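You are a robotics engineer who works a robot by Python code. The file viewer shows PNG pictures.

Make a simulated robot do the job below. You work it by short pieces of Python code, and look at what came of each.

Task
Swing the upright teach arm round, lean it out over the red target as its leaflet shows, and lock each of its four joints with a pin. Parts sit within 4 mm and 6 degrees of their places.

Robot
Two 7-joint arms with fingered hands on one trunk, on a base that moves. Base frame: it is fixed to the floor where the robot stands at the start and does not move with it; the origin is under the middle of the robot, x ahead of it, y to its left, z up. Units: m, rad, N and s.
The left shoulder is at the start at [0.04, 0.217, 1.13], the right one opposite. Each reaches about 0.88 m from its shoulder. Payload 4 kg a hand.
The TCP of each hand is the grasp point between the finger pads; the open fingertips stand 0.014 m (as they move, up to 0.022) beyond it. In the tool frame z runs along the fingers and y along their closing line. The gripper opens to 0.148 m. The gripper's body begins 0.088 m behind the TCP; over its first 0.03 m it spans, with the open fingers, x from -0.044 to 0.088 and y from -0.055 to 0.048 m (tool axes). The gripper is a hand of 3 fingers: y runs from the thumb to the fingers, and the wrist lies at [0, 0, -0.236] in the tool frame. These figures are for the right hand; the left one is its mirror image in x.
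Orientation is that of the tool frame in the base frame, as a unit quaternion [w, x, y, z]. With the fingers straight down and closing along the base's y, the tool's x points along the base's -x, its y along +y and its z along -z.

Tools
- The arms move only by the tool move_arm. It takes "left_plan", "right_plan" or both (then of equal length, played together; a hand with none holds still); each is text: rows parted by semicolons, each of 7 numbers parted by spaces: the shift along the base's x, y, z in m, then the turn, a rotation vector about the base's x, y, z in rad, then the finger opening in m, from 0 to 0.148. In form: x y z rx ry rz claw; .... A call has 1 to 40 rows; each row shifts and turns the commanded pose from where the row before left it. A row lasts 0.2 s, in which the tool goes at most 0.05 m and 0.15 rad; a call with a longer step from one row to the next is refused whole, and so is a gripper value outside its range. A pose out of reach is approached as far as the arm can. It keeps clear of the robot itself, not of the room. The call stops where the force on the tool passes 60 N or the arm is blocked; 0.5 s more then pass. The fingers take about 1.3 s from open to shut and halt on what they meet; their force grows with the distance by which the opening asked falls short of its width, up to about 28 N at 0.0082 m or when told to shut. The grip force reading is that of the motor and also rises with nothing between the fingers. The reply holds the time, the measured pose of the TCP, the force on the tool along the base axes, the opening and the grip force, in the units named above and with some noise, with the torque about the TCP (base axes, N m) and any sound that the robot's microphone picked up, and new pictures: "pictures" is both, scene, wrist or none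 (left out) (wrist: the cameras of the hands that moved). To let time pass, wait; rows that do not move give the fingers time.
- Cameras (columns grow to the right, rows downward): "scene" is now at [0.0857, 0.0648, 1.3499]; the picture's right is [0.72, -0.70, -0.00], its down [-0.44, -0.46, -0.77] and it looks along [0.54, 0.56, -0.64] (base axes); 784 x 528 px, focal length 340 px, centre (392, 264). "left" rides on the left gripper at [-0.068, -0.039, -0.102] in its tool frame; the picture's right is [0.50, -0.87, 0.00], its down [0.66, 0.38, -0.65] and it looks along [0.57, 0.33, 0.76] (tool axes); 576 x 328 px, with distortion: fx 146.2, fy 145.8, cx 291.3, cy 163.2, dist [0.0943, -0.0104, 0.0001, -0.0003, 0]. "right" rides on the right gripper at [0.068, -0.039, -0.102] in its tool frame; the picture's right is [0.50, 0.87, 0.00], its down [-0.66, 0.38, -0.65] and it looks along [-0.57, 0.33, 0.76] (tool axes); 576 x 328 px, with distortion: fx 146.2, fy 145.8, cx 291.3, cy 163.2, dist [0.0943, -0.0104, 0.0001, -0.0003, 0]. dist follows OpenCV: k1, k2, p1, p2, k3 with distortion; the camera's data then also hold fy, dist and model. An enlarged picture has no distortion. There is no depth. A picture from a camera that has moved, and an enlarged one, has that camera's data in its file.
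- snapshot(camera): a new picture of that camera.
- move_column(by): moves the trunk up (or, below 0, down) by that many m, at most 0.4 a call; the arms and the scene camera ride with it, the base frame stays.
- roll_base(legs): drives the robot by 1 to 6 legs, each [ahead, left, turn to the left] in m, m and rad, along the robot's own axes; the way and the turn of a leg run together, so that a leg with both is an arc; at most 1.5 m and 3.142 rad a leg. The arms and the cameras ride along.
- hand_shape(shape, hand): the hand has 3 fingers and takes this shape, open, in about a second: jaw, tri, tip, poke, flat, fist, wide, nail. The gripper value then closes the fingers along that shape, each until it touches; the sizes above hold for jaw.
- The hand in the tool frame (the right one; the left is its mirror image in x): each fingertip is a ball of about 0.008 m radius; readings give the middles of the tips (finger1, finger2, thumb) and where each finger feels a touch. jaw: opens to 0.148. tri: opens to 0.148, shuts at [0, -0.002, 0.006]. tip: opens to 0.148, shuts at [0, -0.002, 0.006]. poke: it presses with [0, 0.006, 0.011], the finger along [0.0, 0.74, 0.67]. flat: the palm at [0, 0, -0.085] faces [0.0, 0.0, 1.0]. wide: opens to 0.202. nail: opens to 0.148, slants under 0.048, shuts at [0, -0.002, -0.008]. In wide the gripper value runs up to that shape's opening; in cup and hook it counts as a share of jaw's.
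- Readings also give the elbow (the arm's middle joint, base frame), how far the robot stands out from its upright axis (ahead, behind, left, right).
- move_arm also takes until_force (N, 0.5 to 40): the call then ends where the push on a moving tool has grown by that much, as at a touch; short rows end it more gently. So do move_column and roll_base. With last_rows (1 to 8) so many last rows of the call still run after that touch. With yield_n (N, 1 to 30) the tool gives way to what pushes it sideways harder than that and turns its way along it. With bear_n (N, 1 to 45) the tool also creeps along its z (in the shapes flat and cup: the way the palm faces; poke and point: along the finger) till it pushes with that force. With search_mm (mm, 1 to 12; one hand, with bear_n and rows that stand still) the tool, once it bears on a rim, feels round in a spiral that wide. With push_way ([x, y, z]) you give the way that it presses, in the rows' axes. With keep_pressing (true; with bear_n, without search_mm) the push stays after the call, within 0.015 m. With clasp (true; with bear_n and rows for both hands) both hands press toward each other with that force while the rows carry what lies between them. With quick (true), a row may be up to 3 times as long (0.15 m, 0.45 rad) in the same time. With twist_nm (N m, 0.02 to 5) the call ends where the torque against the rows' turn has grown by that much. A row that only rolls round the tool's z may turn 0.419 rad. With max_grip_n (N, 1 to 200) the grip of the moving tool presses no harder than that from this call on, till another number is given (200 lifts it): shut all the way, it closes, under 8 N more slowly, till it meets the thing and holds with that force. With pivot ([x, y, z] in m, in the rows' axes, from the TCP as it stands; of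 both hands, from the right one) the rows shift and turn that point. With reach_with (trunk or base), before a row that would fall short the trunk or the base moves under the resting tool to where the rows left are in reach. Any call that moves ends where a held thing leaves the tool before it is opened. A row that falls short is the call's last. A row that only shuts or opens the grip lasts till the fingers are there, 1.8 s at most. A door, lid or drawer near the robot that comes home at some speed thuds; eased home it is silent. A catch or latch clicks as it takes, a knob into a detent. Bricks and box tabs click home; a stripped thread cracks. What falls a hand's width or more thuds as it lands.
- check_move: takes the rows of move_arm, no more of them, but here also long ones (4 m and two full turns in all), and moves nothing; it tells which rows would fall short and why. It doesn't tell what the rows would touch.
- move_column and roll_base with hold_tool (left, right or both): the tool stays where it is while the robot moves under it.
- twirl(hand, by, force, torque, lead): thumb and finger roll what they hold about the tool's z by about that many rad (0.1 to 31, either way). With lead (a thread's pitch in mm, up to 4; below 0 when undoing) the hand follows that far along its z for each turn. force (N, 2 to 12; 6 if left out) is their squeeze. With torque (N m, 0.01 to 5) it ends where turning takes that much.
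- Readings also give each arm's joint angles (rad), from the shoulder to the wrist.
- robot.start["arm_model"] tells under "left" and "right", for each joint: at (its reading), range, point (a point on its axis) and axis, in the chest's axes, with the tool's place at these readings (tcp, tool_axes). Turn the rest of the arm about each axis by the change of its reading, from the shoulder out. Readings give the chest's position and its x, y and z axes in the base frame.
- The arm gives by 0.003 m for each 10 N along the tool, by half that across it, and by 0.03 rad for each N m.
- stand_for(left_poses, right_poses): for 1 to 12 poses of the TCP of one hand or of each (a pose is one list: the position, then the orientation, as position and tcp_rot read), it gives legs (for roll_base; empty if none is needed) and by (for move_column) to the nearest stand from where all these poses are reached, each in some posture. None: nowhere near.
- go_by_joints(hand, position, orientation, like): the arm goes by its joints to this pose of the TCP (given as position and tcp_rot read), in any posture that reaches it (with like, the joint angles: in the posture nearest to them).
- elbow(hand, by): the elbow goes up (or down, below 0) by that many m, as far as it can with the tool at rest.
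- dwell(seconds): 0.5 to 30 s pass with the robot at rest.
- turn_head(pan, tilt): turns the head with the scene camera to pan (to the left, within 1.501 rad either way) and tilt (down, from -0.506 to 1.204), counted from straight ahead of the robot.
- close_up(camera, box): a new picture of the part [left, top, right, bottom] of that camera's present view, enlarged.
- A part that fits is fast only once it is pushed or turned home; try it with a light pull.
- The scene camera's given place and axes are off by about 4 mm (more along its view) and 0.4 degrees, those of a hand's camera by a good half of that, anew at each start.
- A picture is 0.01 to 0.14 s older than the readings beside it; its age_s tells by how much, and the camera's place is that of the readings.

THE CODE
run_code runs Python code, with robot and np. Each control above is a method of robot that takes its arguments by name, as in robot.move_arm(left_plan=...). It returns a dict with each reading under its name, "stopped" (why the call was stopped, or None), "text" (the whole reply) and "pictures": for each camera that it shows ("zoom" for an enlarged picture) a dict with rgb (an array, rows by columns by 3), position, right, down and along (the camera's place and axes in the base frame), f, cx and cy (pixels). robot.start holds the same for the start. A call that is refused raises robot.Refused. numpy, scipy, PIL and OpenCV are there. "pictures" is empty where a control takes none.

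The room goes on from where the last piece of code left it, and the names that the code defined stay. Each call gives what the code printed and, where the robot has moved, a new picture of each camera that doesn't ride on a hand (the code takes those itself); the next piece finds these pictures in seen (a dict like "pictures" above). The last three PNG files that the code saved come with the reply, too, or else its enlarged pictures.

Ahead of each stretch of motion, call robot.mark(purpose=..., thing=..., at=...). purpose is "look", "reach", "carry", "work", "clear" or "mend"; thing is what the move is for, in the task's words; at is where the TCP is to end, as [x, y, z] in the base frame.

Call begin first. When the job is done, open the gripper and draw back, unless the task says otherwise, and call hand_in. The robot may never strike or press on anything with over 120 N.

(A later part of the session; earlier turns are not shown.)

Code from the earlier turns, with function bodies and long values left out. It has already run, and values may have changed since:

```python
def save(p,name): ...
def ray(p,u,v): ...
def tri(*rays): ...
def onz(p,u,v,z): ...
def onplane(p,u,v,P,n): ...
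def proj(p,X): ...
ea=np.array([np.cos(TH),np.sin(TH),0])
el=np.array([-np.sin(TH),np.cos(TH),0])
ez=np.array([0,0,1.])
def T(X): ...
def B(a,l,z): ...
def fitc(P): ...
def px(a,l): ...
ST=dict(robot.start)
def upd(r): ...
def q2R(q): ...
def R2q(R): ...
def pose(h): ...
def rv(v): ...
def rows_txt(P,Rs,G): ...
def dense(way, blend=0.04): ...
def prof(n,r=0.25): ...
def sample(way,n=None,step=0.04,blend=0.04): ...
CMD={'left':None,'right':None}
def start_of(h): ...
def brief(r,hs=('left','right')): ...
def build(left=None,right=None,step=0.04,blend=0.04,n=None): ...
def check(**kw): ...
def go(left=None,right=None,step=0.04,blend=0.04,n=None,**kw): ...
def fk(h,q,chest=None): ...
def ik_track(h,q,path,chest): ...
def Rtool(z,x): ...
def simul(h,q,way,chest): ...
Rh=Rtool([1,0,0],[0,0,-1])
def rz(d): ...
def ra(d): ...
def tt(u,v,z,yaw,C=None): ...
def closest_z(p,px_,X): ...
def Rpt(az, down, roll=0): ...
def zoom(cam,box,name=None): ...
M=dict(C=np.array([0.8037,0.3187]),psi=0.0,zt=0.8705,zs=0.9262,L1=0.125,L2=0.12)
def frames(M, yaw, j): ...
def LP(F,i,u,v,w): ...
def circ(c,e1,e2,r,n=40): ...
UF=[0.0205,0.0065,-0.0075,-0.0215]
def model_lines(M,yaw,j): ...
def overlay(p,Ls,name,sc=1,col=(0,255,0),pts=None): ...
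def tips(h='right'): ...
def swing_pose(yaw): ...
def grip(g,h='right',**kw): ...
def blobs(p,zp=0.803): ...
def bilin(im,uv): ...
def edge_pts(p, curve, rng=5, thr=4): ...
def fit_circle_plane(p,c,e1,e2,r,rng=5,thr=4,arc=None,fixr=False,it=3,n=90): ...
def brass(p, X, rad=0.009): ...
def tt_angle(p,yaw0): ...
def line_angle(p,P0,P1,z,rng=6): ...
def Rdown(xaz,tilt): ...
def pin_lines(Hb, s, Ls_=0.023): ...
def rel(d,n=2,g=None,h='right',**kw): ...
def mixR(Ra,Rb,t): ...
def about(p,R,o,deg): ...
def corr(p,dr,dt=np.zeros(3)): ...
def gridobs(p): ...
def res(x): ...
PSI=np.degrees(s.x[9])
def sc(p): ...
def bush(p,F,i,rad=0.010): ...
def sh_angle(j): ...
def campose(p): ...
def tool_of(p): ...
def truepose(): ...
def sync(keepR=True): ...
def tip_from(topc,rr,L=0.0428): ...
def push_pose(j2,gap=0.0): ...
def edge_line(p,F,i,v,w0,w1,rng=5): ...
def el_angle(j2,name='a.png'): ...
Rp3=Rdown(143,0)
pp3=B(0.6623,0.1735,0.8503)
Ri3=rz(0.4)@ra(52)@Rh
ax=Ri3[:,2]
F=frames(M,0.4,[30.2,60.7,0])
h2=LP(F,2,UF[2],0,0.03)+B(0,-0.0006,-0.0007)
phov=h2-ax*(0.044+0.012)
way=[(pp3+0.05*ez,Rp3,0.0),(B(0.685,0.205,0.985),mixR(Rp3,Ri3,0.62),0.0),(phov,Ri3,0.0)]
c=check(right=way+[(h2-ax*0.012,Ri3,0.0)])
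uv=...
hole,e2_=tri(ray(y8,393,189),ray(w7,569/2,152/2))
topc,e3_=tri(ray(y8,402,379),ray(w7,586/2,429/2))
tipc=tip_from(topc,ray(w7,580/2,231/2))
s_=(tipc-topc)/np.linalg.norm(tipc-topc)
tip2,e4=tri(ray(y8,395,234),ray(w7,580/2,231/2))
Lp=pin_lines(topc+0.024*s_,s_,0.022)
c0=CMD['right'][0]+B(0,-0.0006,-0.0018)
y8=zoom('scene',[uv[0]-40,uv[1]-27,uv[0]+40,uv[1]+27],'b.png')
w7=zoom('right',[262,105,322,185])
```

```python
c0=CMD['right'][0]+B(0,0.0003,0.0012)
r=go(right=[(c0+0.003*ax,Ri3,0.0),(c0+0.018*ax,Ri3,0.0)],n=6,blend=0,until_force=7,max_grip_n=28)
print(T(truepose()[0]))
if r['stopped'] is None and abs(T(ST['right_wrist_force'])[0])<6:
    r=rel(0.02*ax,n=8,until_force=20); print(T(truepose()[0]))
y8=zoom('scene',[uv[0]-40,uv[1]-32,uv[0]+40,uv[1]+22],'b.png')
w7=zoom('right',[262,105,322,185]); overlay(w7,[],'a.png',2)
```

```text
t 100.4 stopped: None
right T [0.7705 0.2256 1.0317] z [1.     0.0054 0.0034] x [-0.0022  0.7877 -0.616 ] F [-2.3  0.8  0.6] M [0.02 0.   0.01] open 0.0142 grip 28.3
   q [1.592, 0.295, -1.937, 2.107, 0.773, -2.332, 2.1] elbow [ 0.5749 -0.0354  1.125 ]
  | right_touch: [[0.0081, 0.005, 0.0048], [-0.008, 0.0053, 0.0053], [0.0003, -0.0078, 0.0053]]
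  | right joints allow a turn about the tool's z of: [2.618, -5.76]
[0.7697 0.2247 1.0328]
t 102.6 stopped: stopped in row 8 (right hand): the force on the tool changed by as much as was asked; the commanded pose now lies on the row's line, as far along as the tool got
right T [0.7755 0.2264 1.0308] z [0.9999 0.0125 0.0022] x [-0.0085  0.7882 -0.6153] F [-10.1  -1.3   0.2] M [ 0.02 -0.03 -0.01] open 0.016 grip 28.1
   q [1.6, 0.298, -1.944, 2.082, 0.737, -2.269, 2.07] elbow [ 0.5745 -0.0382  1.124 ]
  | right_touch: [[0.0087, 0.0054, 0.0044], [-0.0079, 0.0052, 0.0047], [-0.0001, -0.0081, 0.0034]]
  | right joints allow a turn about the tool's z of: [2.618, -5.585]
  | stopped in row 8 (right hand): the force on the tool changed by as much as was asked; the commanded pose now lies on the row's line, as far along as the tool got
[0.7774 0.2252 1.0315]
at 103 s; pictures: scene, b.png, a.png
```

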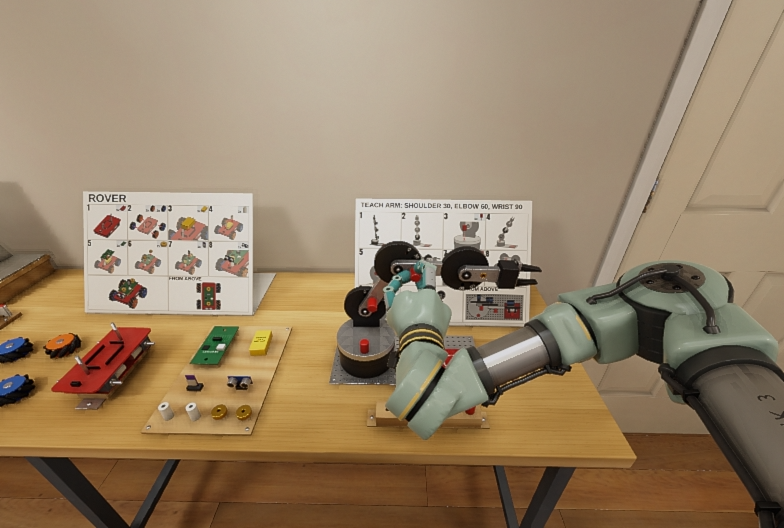

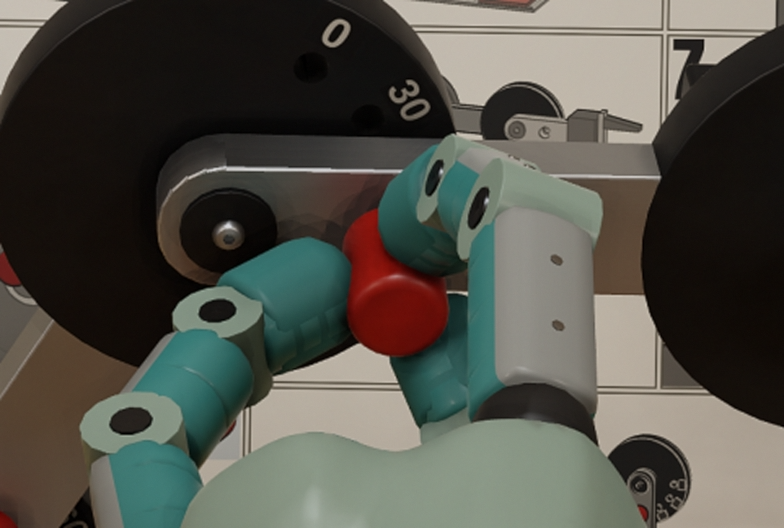

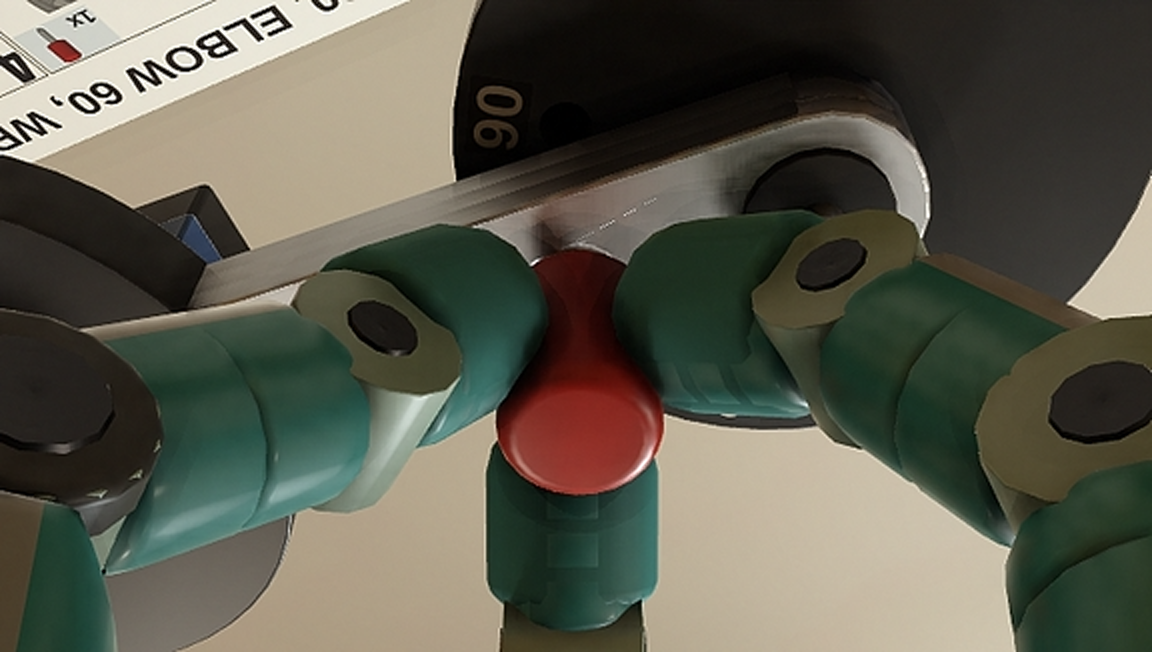

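```python
topc,e3_=tri(ray(y8,398,317),ray(w7,581/2,436/2)); print(T(topc),e3_)
M2=dict(M); M2['C']=np.array([0.8037,0.3201]); M2['zs']=0.9235
F=frames(M2,PSI,[30.1,60,0]); y=sc(zoom('scene',[375,235,515,305],'c.png'))
b3=T(bush(y,F,3)[0]); print(b3, np.degrees(np.arctan2(0.2574-b3[1],b3[2]-1.0316))-0.3)
ya=zoom('scene',[325,310,415,385],'a.png'); print('support',line_angle(ya,tt(.0205,.025,M['zt'],0),tt(.0205,-.025,M['zt'],0),M['zt']))
```

```text
[0.7719 0.2254 1.0318] [0.0010052561297849262, 0.0010052561297849124]
[0.7847 0.1069 1.03  ] 90.32277352575643
support (np.float64(0.8247878801926549), np.float64(1.9965464586129744))
at 103 s; pictures: c.png, a.png
```

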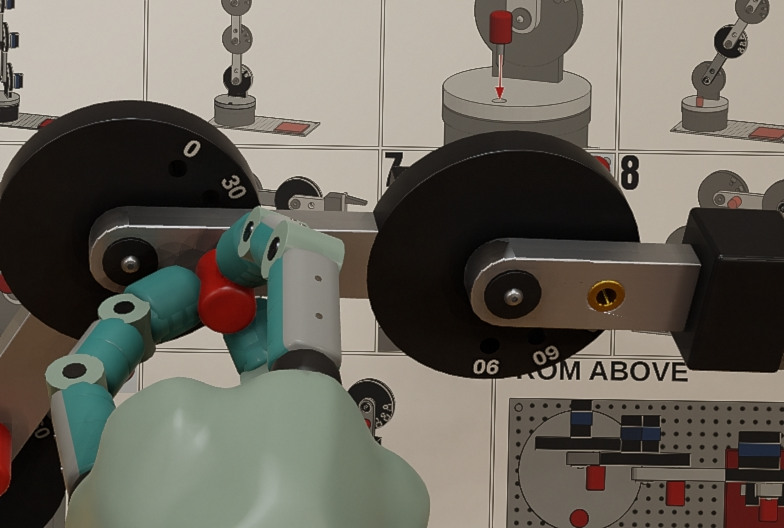

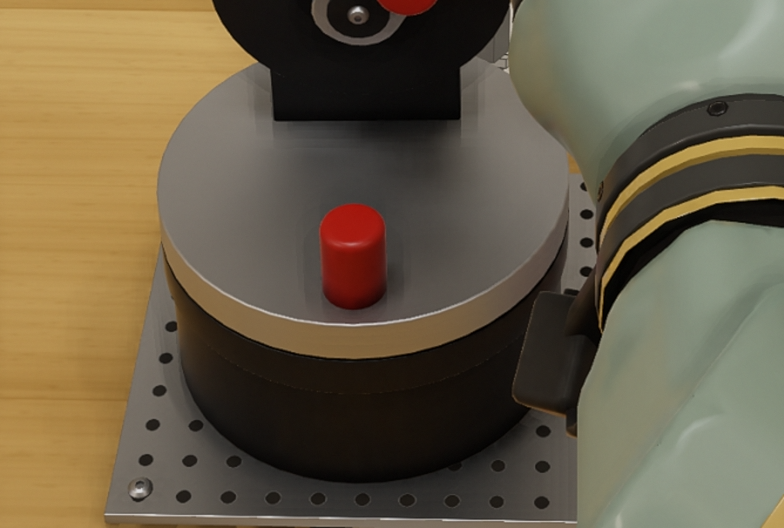

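```python
r=rel(0.014*ax,n=7,until_force=17); print(T(truepose()[0]))
y8=zoom('scene',[uv[0]-40,uv[1]-32,uv[0]+40,uv[1]+22],'b.png')
w7=zoom('right',[262,105,322,185]); overlay(w7,[],'a.png',2)
ya=zoom('scene',[325,310,415,385]); print('support',line_angle(ya,tt(.0205,.025,M['zt'],0),tt(.0205,-.025,M['zt'],0),M['zt']))
```

```text
t 104.6 stopped: stopped in row 7 (right hand): the force on the tool changed by as much as was asked; the commanded pose now lies on the row's line, as far along as the tool got
right T [0.7758 0.2266 1.0306] z [0.9999 0.0125 0.0022] x [-0.0085  0.7882 -0.6153] F [-11.1  -3.8   1.4] M [ 0.04 -0.03 -0.01] open 0.0158 grip 28.3
   q [1.592, 0.3, -1.937, 2.079, 0.726, -2.262, 2.054] elbow [ 0.577  -0.0392  1.1257]
  | right_touch: [[0.0067, 0.0052, 0.0037], [-0.0082, 0.0039, 0.0041], [0.0002, -0.0086, 0.004]]
  | right joints allow a turn about the tool's z of: [2.618, -5.585]
  | stopped in row 7 (right hand): the force on the tool changed by as much as was asked; the commanded pose now lies on the row's line, as far along as the tool got
[0.7779 0.2253 1.0311]
support (np.float64(0.8247281311510111), np.float64(2.074611225167475))
at 105 s; pictures: scene, b.png, a.png
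```

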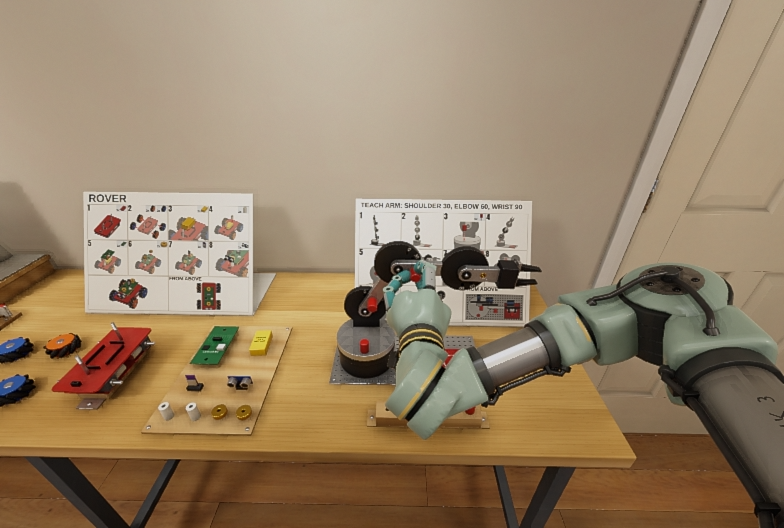

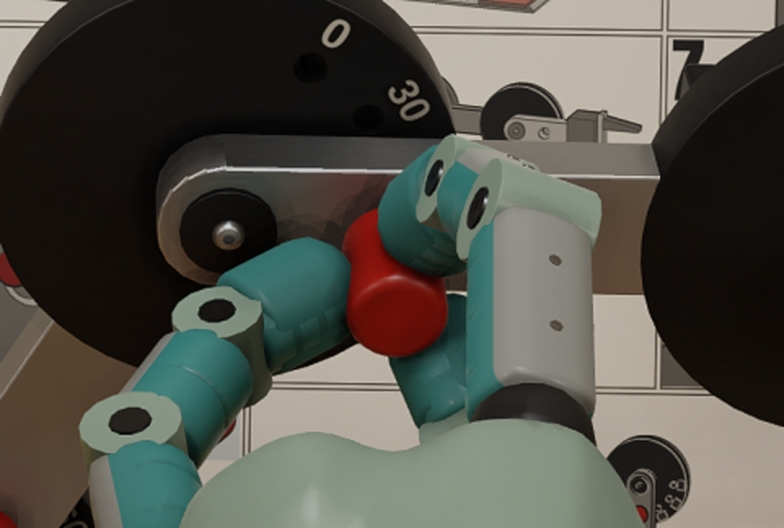

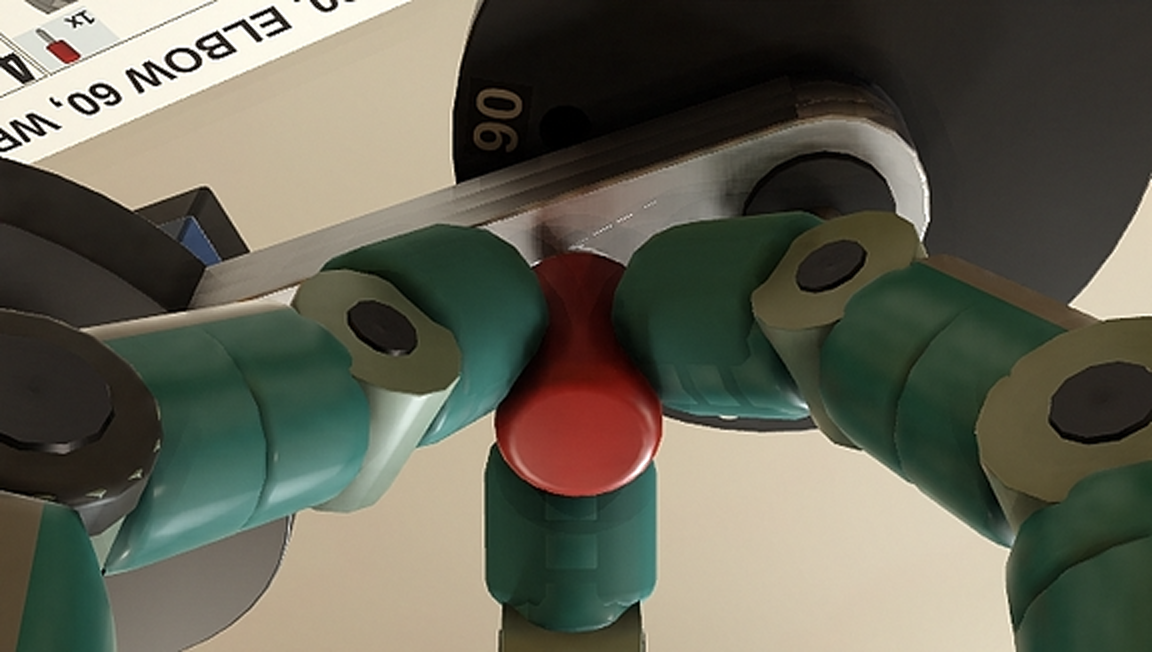

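```python
def meas(yawc,name=None):
    F=frames(M2,yawc,[30.1,60,0]); y=sc(zoom('scene',[375,235,515,305],name))
    b3=T(bush(y,F,3)[0]); 
    ch,_,_,_=fit_circle_plane(y,LP(F,3,UF[3]-.001,0,0),F[3][1][:,1],F[3][1][:,2],0.0093,rng=6)
    ce,_,_,_=fit_circle_plane(y,LP(F,2,UF[2]-.001,0,0),F[2][1][:,1],F[2][1][:,2],0.0093,rng=6)
    print('b3',b3,'wrist hub',T(ch),'elbow hub',T(ce),'hub-hub',np.degrees(np.arctan2(T(ce)[1]-T(ch)[1],T(ch)[2]-T(ce)[2])).round(2),'edge',edge_line(y,F,2,0.0125,0.055,0.075),edge_line(y,F,3,0.0125,0.0,0.05))
    y2_=sc(zoom('scene',[340,240,440,330]))
    cs,_,_,_=fit_circle_plane(y2_,LP(F,1,UF[1]-.001,0,0),F[1][1][:,1],F[1][1][:,2],0.0093,rng=6)
    print('shoulder hub',T(cs),'link1',np.degrees(np.arctan2(T(cs)[1]-T(ce)[1],T(ce)[2]-T(cs)[2])).round(2),edge_line(y2_,F,1,0.0125,0.045,0.08),edge_line(y2_,F,1,-0.0125,0.045,0.08))
    return y,y2_,F
y,y2_,F=meas(2.5)
overlay(y,model_lines(M2,2.5,[30.1,60,0]),'a.png',1.5); overlay(y2_,model_lines(M2,2.5,[30.1,60,0]),'b.png',1.5)
yy=zoom('scene',[385,245,435,290]); yy['rgb']=np.clip((yy['rgb']/255.)**0.5*255,0,255); overlay(yy,[],'c.png',1.5)
```

```text
b3 [0.7916 0.1048 1.0255] wrist hub [0.7891 0.1382 1.0305] elbow hub [0.798  0.2557 1.0303] hub-hub 89.91 edge 116.44 92.75
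shoulder hub [0.8092 0.3196 0.9218] link1 30.49 31.13 30.55
at 105 s; pictures: a.png, b.png, c.png
```

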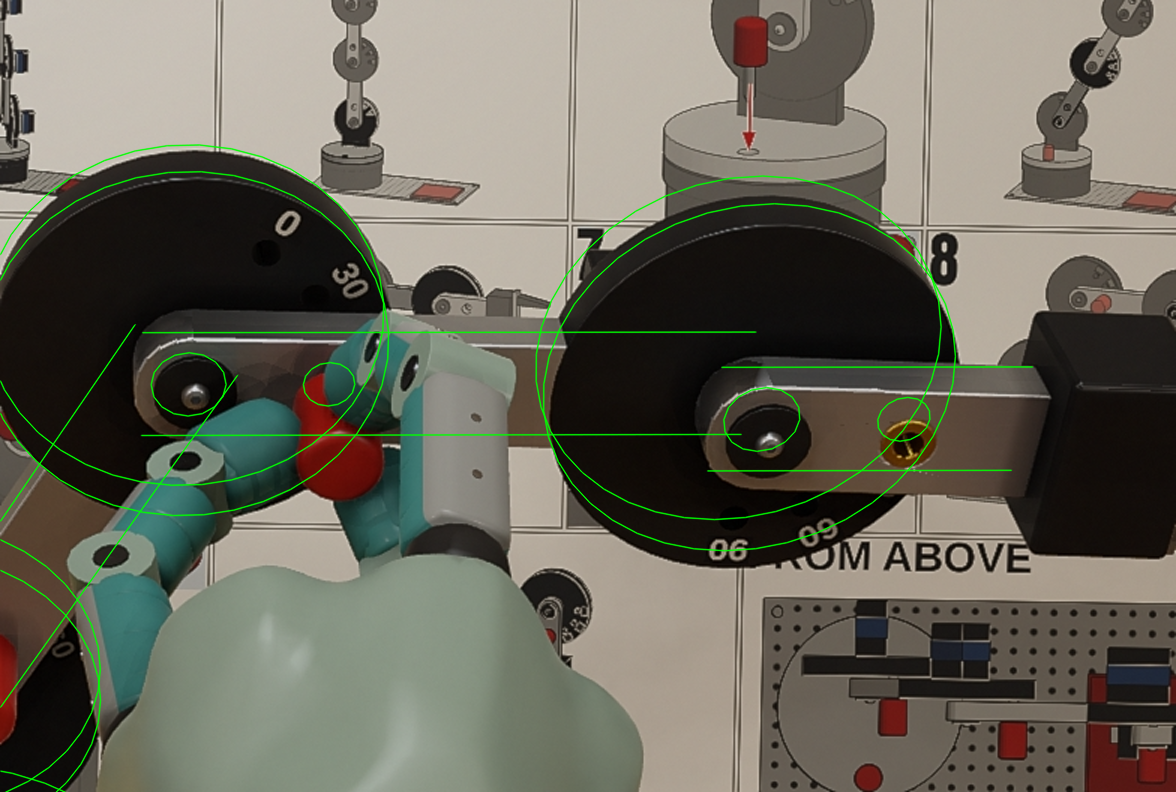

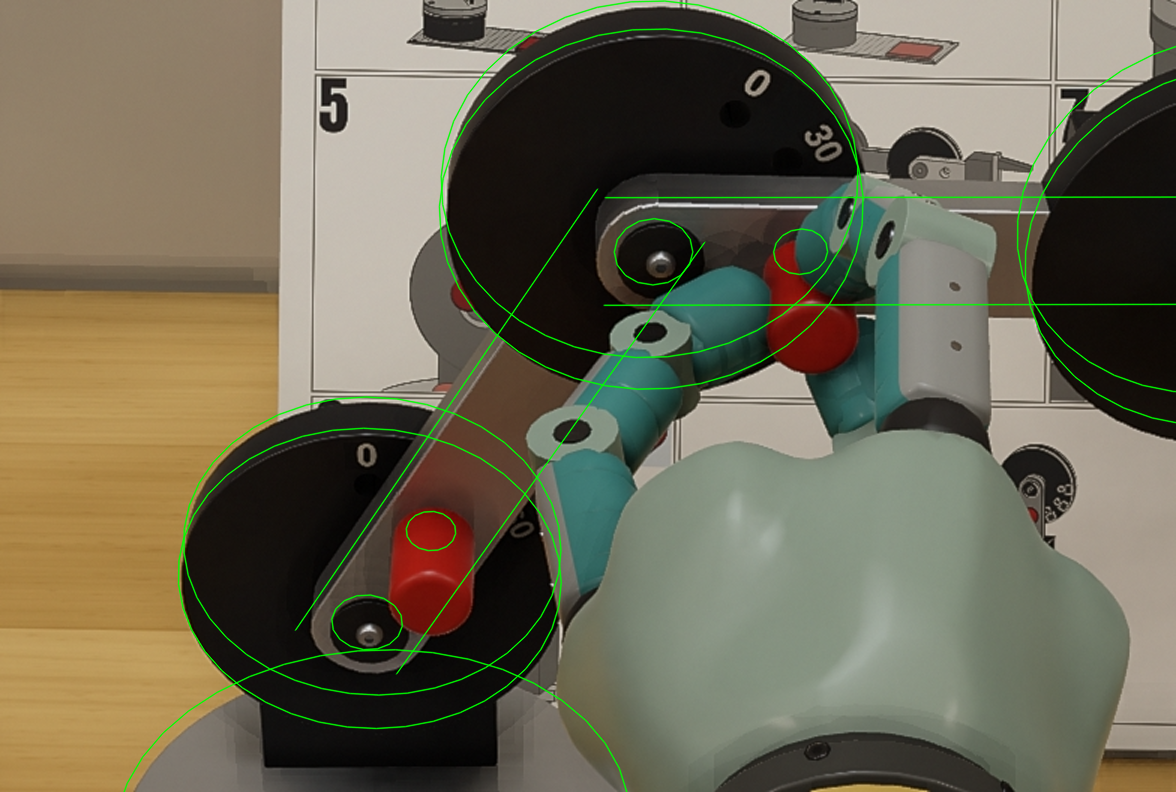

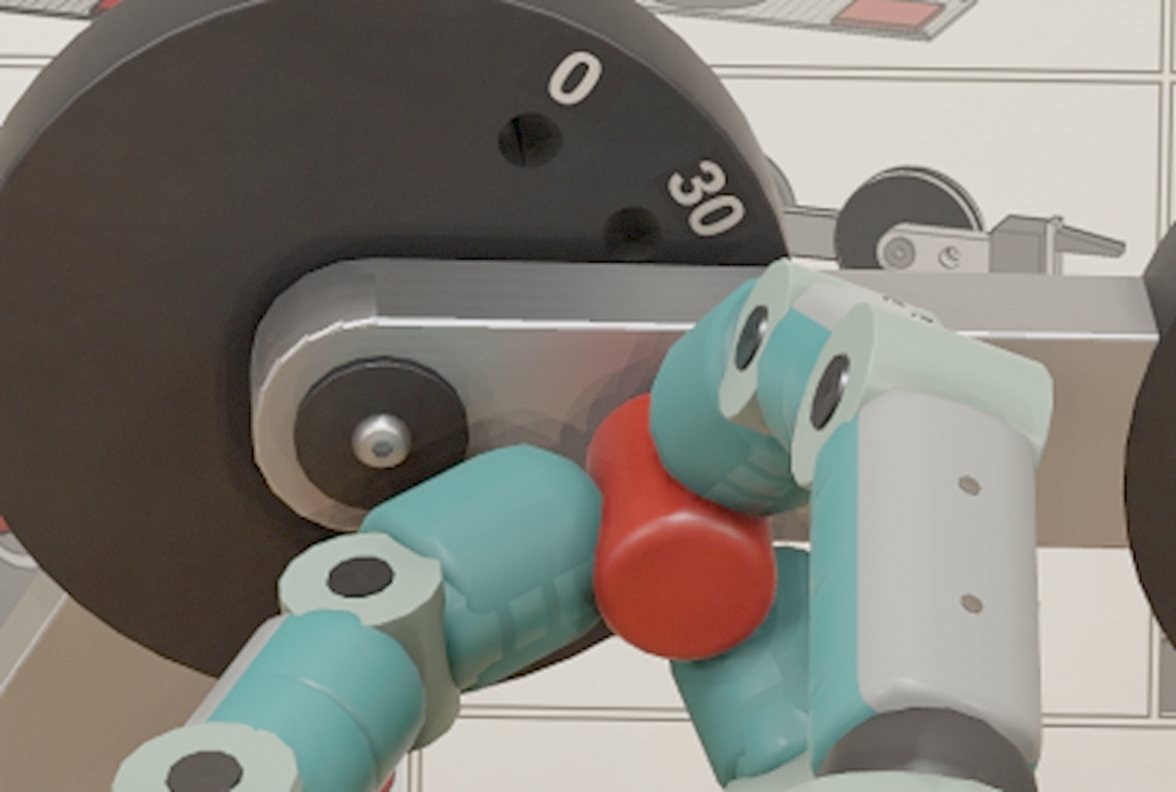

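```python
def meas(j3=0,verbose=True):
    ya=zoom('scene',[325,310,415,385]); yw=line_angle(ya,tt(.0205,.025,M['zt'],1),tt(.0205,-.025,M['zt'],1),M['zt'])[1]-0.17
    M3=dict(M2); M3['zs']=0.9218; M3['C']=np.array([0.8037,0.3196])
    F=frames(M3,yw+PSI,[30.4,61,j3]); y=sc(zoom('scene',[375,235,515,325] if j3 else [375,235,515,305]))
    b3=T(bush(y,F,3)[0])
    ce,_,_,_=fit_circle_plane(y,LP(F,2,UF[2]-.001,0,0),F[2][1][:,1],F[2][1][:,2],0.0093,rng=6); ce=T(ce)
    a1=np.degrees(np.arctan2(0.3196-ce[1],ce[2]-0.9218)); a2=np.degrees(np.arctan2(ce[1]-b3[1],b3[2]-ce[2]))
    print('yaw %.2f shoulder %.2f forearm %.2f elbow %.2f'%(yw,a1,a2,a2-a1),b3,ce); return y
meas()
robot.mark(purpose='mend',thing='pin',at=[float(x) for x in truepose()[0]+0.001*ez])
r=rel(-0.0035*ax+0.006*ez,n=5,until_force=20); print(T(truepose()[0]))
y=meas()
w7=zoom('right',[262,105,322,185]); overlay(w7,[],'a.png',2)
```

```text
yaw 1.91 shoulder 30.48 forearm 91.90 elbow 61.42 [0.7918 0.1048 1.0253] [0.7981 0.2558 1.0303]
t 105.9 stopped: None
right T [0.7763 0.2268 1.0316] z [ 0.9999  0.0138 -0.0098] x [-0.0169  0.789  -0.6142] F [-5.2 -0.8 -8.5] M [-0.    0.07  0.07] open 0.0162 grip 27.4
   q [1.595, 0.307, -1.922, 2.094, 0.745, -2.267, 2.046] elbow [ 0.5743 -0.041   1.1255]
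  | right_touch: [[0.0076, 0.004, 0.0043], [-0.008, 0.0045, 0.0034], [0.0003, -0.0095, 0.0051]]
  | right joints allow a turn about the tool's z of: [2.618, -5.585]
[0.7776 0.225  1.0317]
yaw 1.49 shoulder 30.51 forearm 91.86 elbow 61.35 [0.7903 0.1049 1.0254] [0.7976 0.2557 1.0303]
at 106 s; pictures: scene, a.png
```

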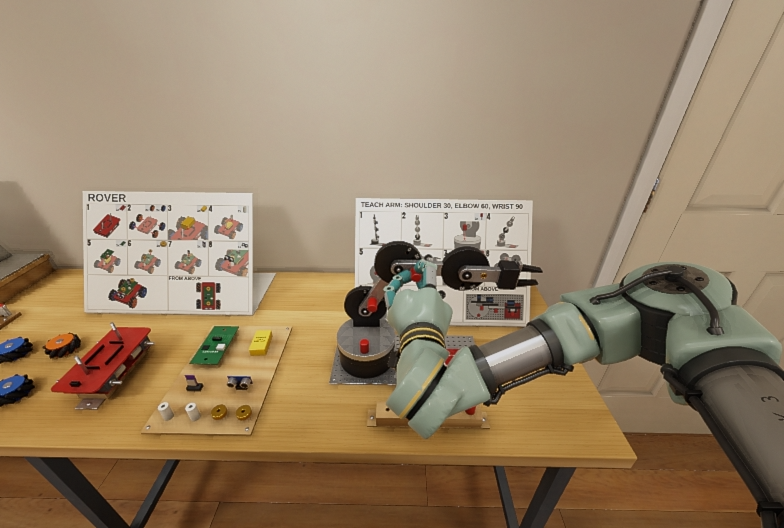

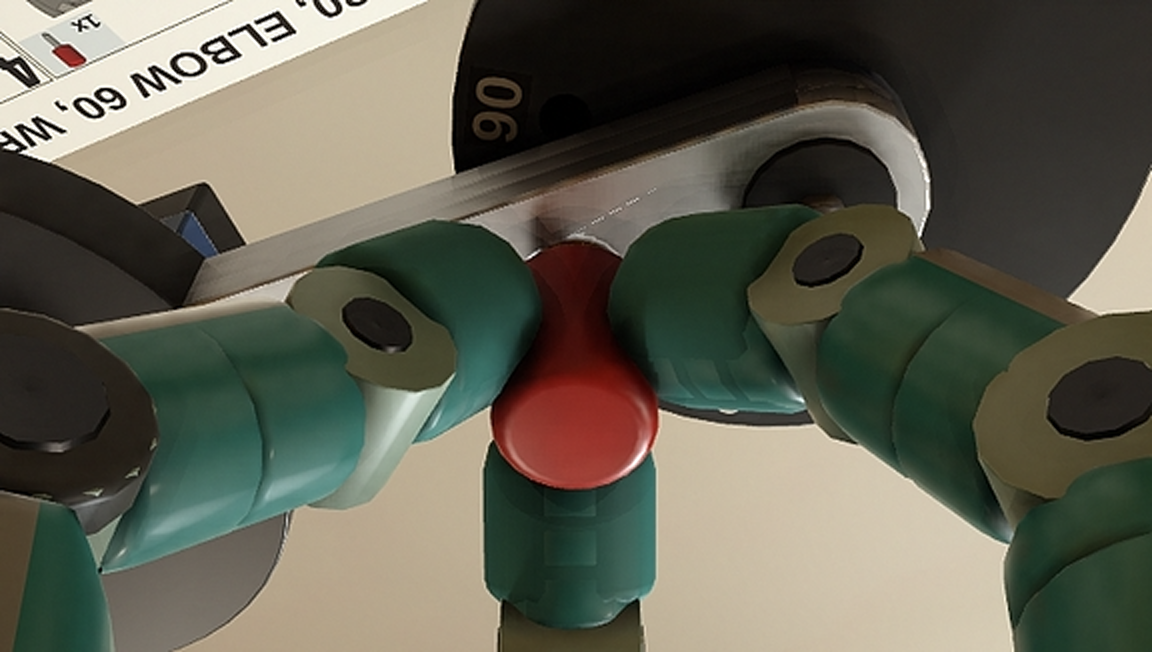

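```python
r=rel(0.004*ez,n=3); print(T(truepose()[0]))
y=meas()
w7=zoom('right',[262,105,322,185]); overlay(w7,[],'a.png',1)
```

```text
t 106.7 stopped: None
right T [0.7751 0.2262 1.0339] z [ 0.9998  0.0155 -0.0142] x [-0.021   0.7875 -0.6159] F [ -6.2  -0.5 -12.2] M [0.03 0.14 0.03] open 0.0163 grip 28.4
   q [1.599, 0.309, -1.916, 2.098, 0.752, -2.265, 2.04] elbow [ 0.5729 -0.0396  1.1255]
  | right_touch: [[0.008, 0.0026, 0.0038], [-0.0067, 0.0031, 0.0044], [-0.0004, -0.009, 0.0057]]
  | right joints allow a turn about the tool's z of: [2.618, -5.585]
[0.7762 0.2241 1.0336]
yaw 1.42 shoulder 30.46 forearm 91.79 elbow 61.33 [0.79   0.105  1.0256] [0.7975 0.2558 1.0303]
at 107 s; pictures: scene, a.png
```

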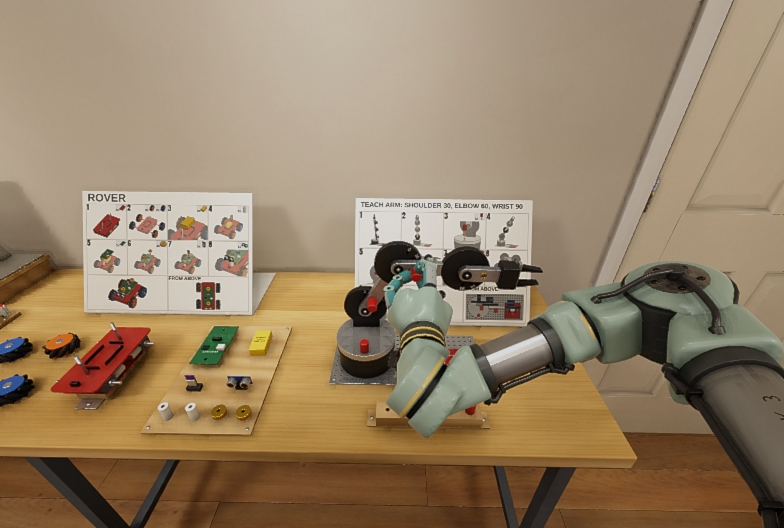

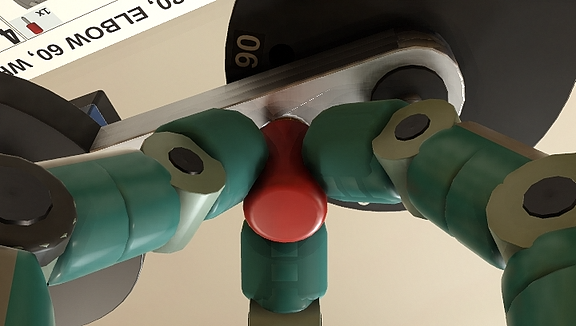

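```python
r=rel(0.016*ax,n=8,until_force=22); print(T(truepose()[0]))
y=meas()
w7=zoom('right',[262,105,322,185]); overlay(w7,[],'a.png',2)
```

```text
t 108.9 stopped: stopped in row 8 (right hand): the force on the tool changed by as much as was asked; the commanded pose now lies on the row's line, as far along as the tool got
right T [0.7784 0.2256 1.0332] z [ 0.9996  0.0149 -0.0232] x [-0.0261  0.7859 -0.6178] F [-8.4 -1.9  0.1] M [ 0.06  0.03 -0.02] open 0.017 grip 27.9
   q [1.613, 0.307, -1.929, 2.086, 0.75, -2.234, 2.033] elbow [ 0.5739 -0.0427  1.1313]
  | right_touch: [[0.0077, 0.0031, 0.004], [-0.0068, 0.0026, 0.004], [0.0004, -0.009, 0.0052]]
  | right joints allow a turn about the tool's z of: [2.793, -5.585]
  | stopped in row 8 (right hand): the force on the tool changed by as much as was asked; the commanded pose now lies on the row's line, as far along as the tool got
[0.7785 0.2245 1.0342]
yaw 1.77 shoulder 30.42 forearm 91.40 elbow 60.98 [0.7913 0.105  1.0267] [0.7979 0.2558 1.0304]
at 109 s; pictures: scene, a.png
```

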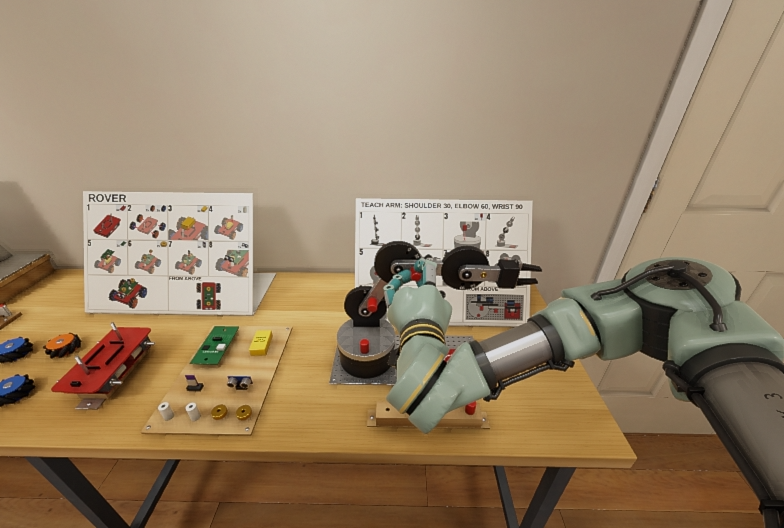

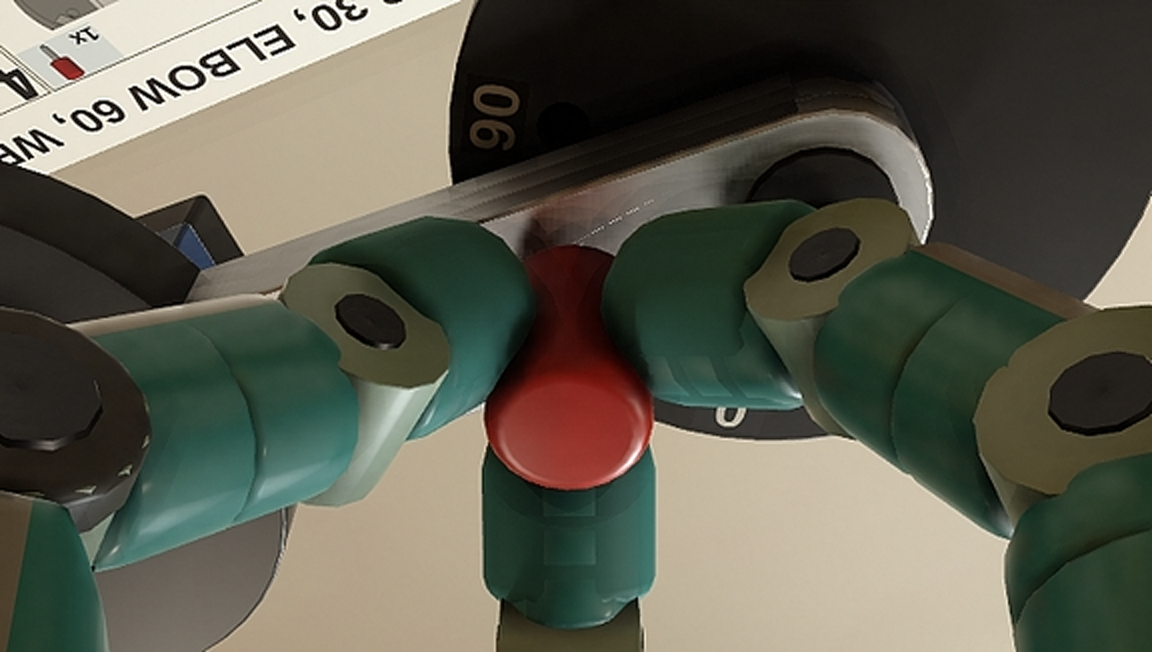

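```python
def rows(ds,g=0.0): return '; '.join('%.6f %.6f %.6f 0 0 0 %.4f'%(*d,g) for d in ds)
r=upd(robot.move_arm(right_plan=rows([0.003*ez]*3+[0.0024*ax+0.0003*ez]*4+[np.zeros(3)]*2))); CMD['right']=None; brief(r,('right',)); print(T(truepose()[0]))
y=meas()
w7=zoom('right',[262,105,322,185]); overlay(w7,[],'a.png',2)
```

```text
t 110.9 stopped: None
right T [0.7806 0.2258 1.0361] z [ 0.9989  0.0156 -0.0442] x [-0.0396  0.785  -0.6183] F [-24.   -4.8 -13.5] M [-0.01  0.2  -0.06] open 0.0169 grip 28.5
   q [1.644, 0.305, -1.929, 2.08, 0.777, -2.192, 2.018] elbow [ 0.5734 -0.0382  1.1395]
  | left_mean force: [-0.35, 0.35, 0.25]
  | right_mean force: [-18.95, -14.12, -14.24]
  | right_touch: [[0.0091, 0.0013, 0.0042], [-0.0065, 0.0018, 0.0046], [-0.0009, -0.0108, 0.0045]]
  | right joints allow a turn about the tool's z of: [2.793, -5.585]
[0.7814 0.2256 1.0356]
yaw 2.01 shoulder 30.35 forearm 91.17 elbow 60.82 [0.7922 0.105  1.0273] [0.7982 0.256  1.0304]
at 111 s; pictures: scene, a.png
```

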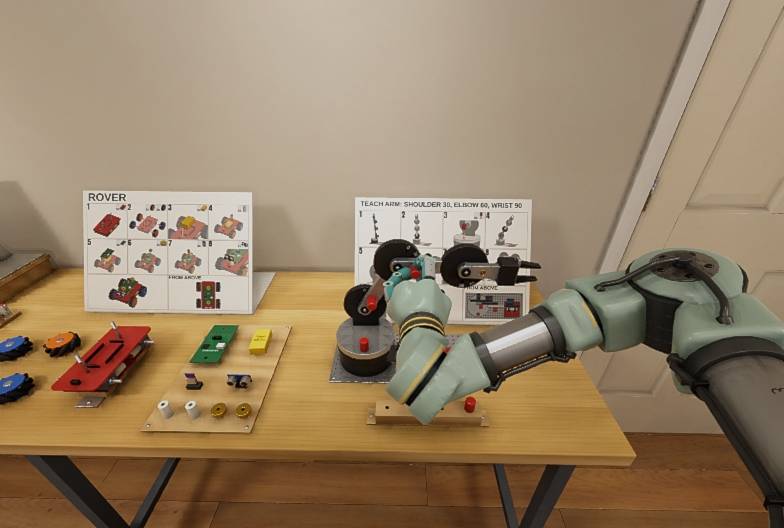

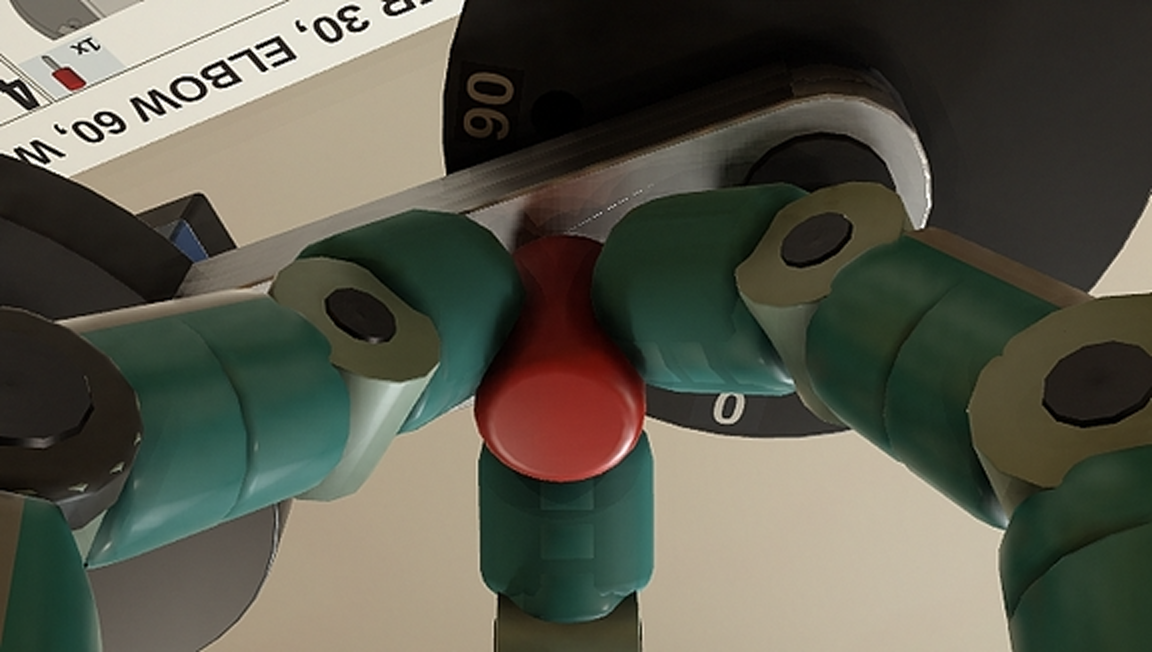

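```python
yy=zoom('scene',[385,245,435,290]); yg=dict(yy); yg['rgb']=np.clip((yy['rgb']/255.)**0.6*255,0,255)
Fu=frames(M,2.2,[30.35,60.8,0]); 
def seated(F,i,gap=0): return pin_lines(LP(F,i,UF[i]-gap,0,0.03),F[i][1][:,0],0.022)[:3]
overlay(yg,seated(Fu,2)+[circ(LP(Fu,2,UF[2]-.001,0,0),el,ez,0.0093)],'a.png',1.5)
ys=zoom('scene',[350,280,400,325]); overlay(ys,seated(Fu,1)+[circ(LP(Fu,1,UF[1]-.001,0,0),el,ez,0.0093)],'b.png',1.5)
overlay(w7,seated(Fu,2)+[circ(LP(Fu,2,UF[2]-.001,0,0),el,ez,0.0093)],'c.png',2)
```

```text
at 111 s; pictures: a.png, b.png, c.png
```

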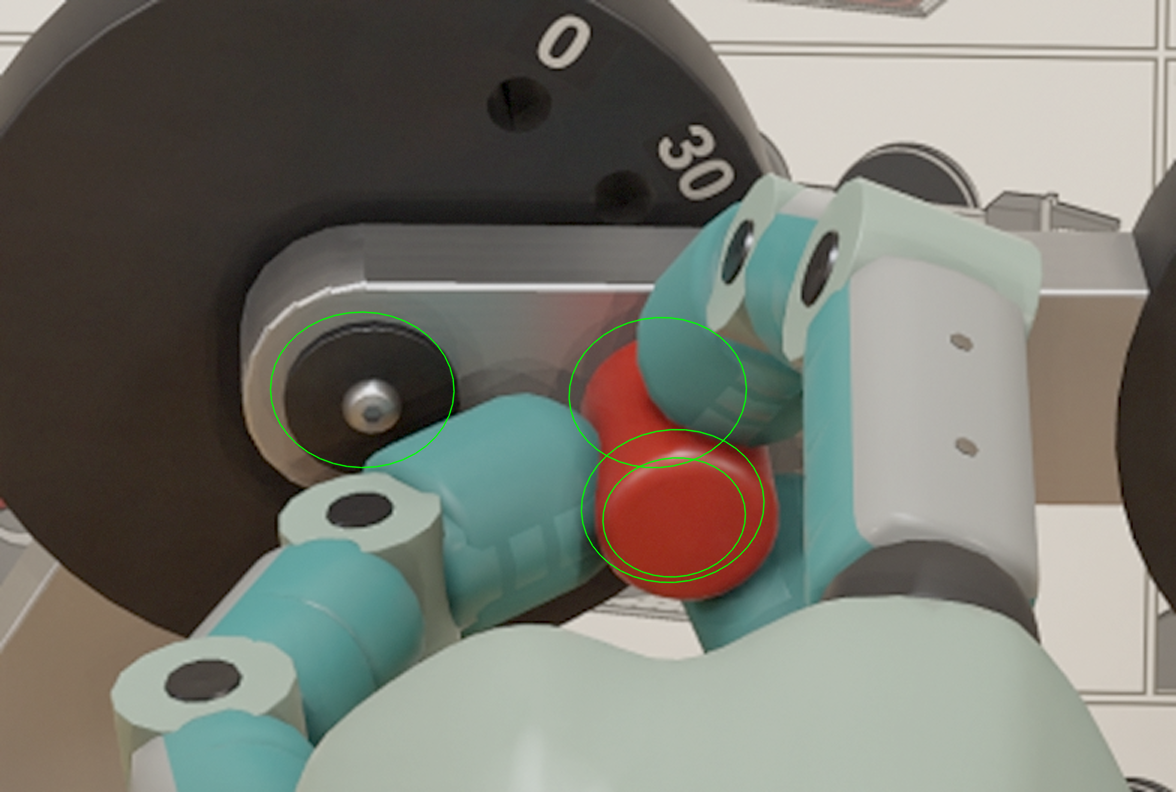

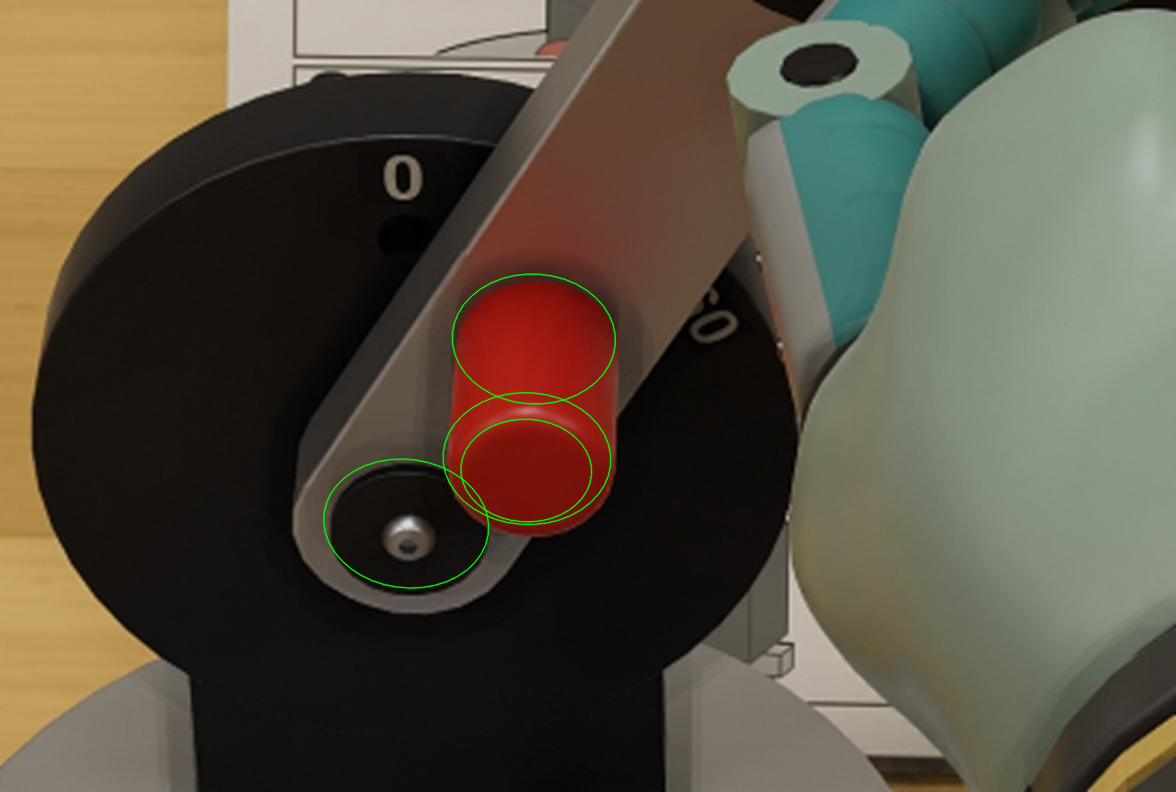

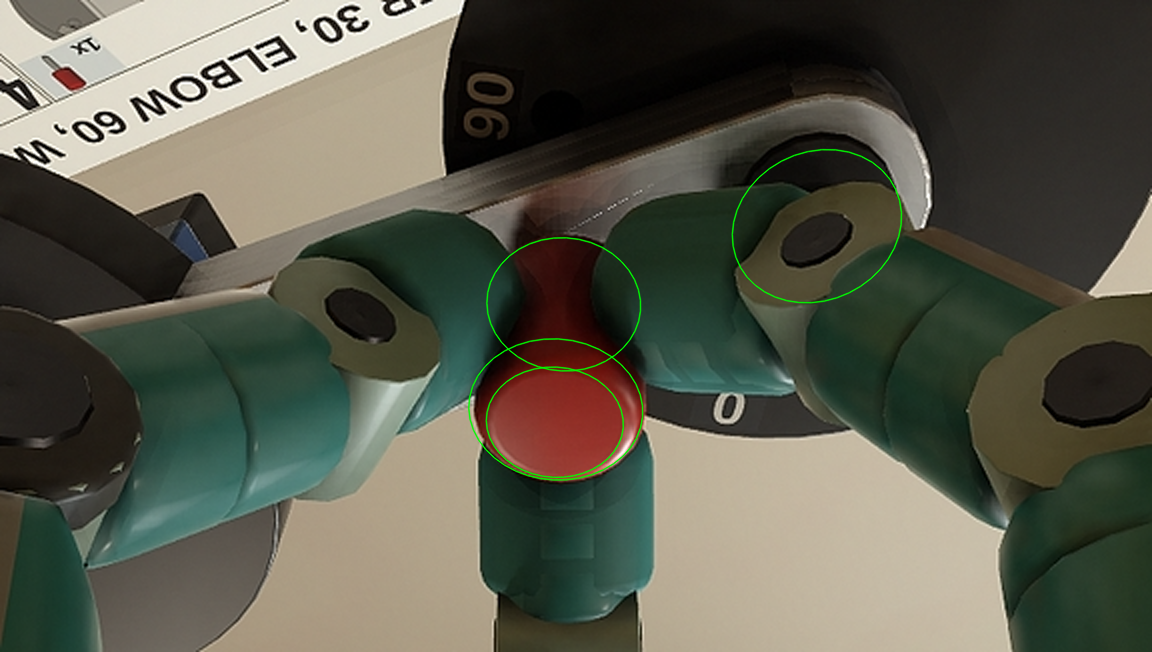

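```python
r=upd(robot.move_arm(right_plan=rows([-0.003*ez-0.0005*el+0.0004*ax]*4+[np.zeros(3)]*2))); CMD['right']=None; brief(r,('right',)); print(T(truepose()[0]))
y=meas()
w7=zoom('right',[262,105,322,185]); 
yy=zoom('scene',[385,245,435,290]); yg=dict(yy); yg['rgb']=np.clip((yy['rgb']/255.)**0.6*255,0,255)
overlay(yg,seated(Fu,2)+[circ(LP(Fu,2,UF[2]-.001,0,0),el,ez,0.0093)],'a.png',1.5)
overlay(w7,seated(Fu,2)+[circ(LP(Fu,2,UF[2]-.001,0,0),el,ez,0.0093)],'c.png',2)
```

```text
t 112.2 stopped: None
right T [0.7836 0.2257 1.0343] z [ 0.9996  0.0188 -0.0217] x [-0.0282  0.7848 -0.6191] F [-21.1  -1.2   1.3] M [-0.    0.01 -0.04] open 0.0169 grip 27.9
   q [1.632, 0.307, -1.941, 2.065, 0.731, -2.18, 2.018] elbow [ 0.5726 -0.0424  1.1355]
  | left_mean force: [-0.24, 0.01, -0.26]
  | right_mean force: [-18.37, -10.23, 0.28]
  | right_touch: [[0.0087, 0.002, 0.0037], [-0.0072, 0.0041, 0.0035], [0.0002, -0.0104, 0.0049]]
  | right joints allow a turn about the tool's z of: [2.793, -5.585]
  | heard: snap
[0.7833 0.2243 1.0343]
yaw 2.05 shoulder 30.30 forearm 91.22 elbow 60.92 [0.7923 0.105  1.0274] [0.7982 0.256  1.0306]
at 112 s; pictures: scene, a.png, c.png
```

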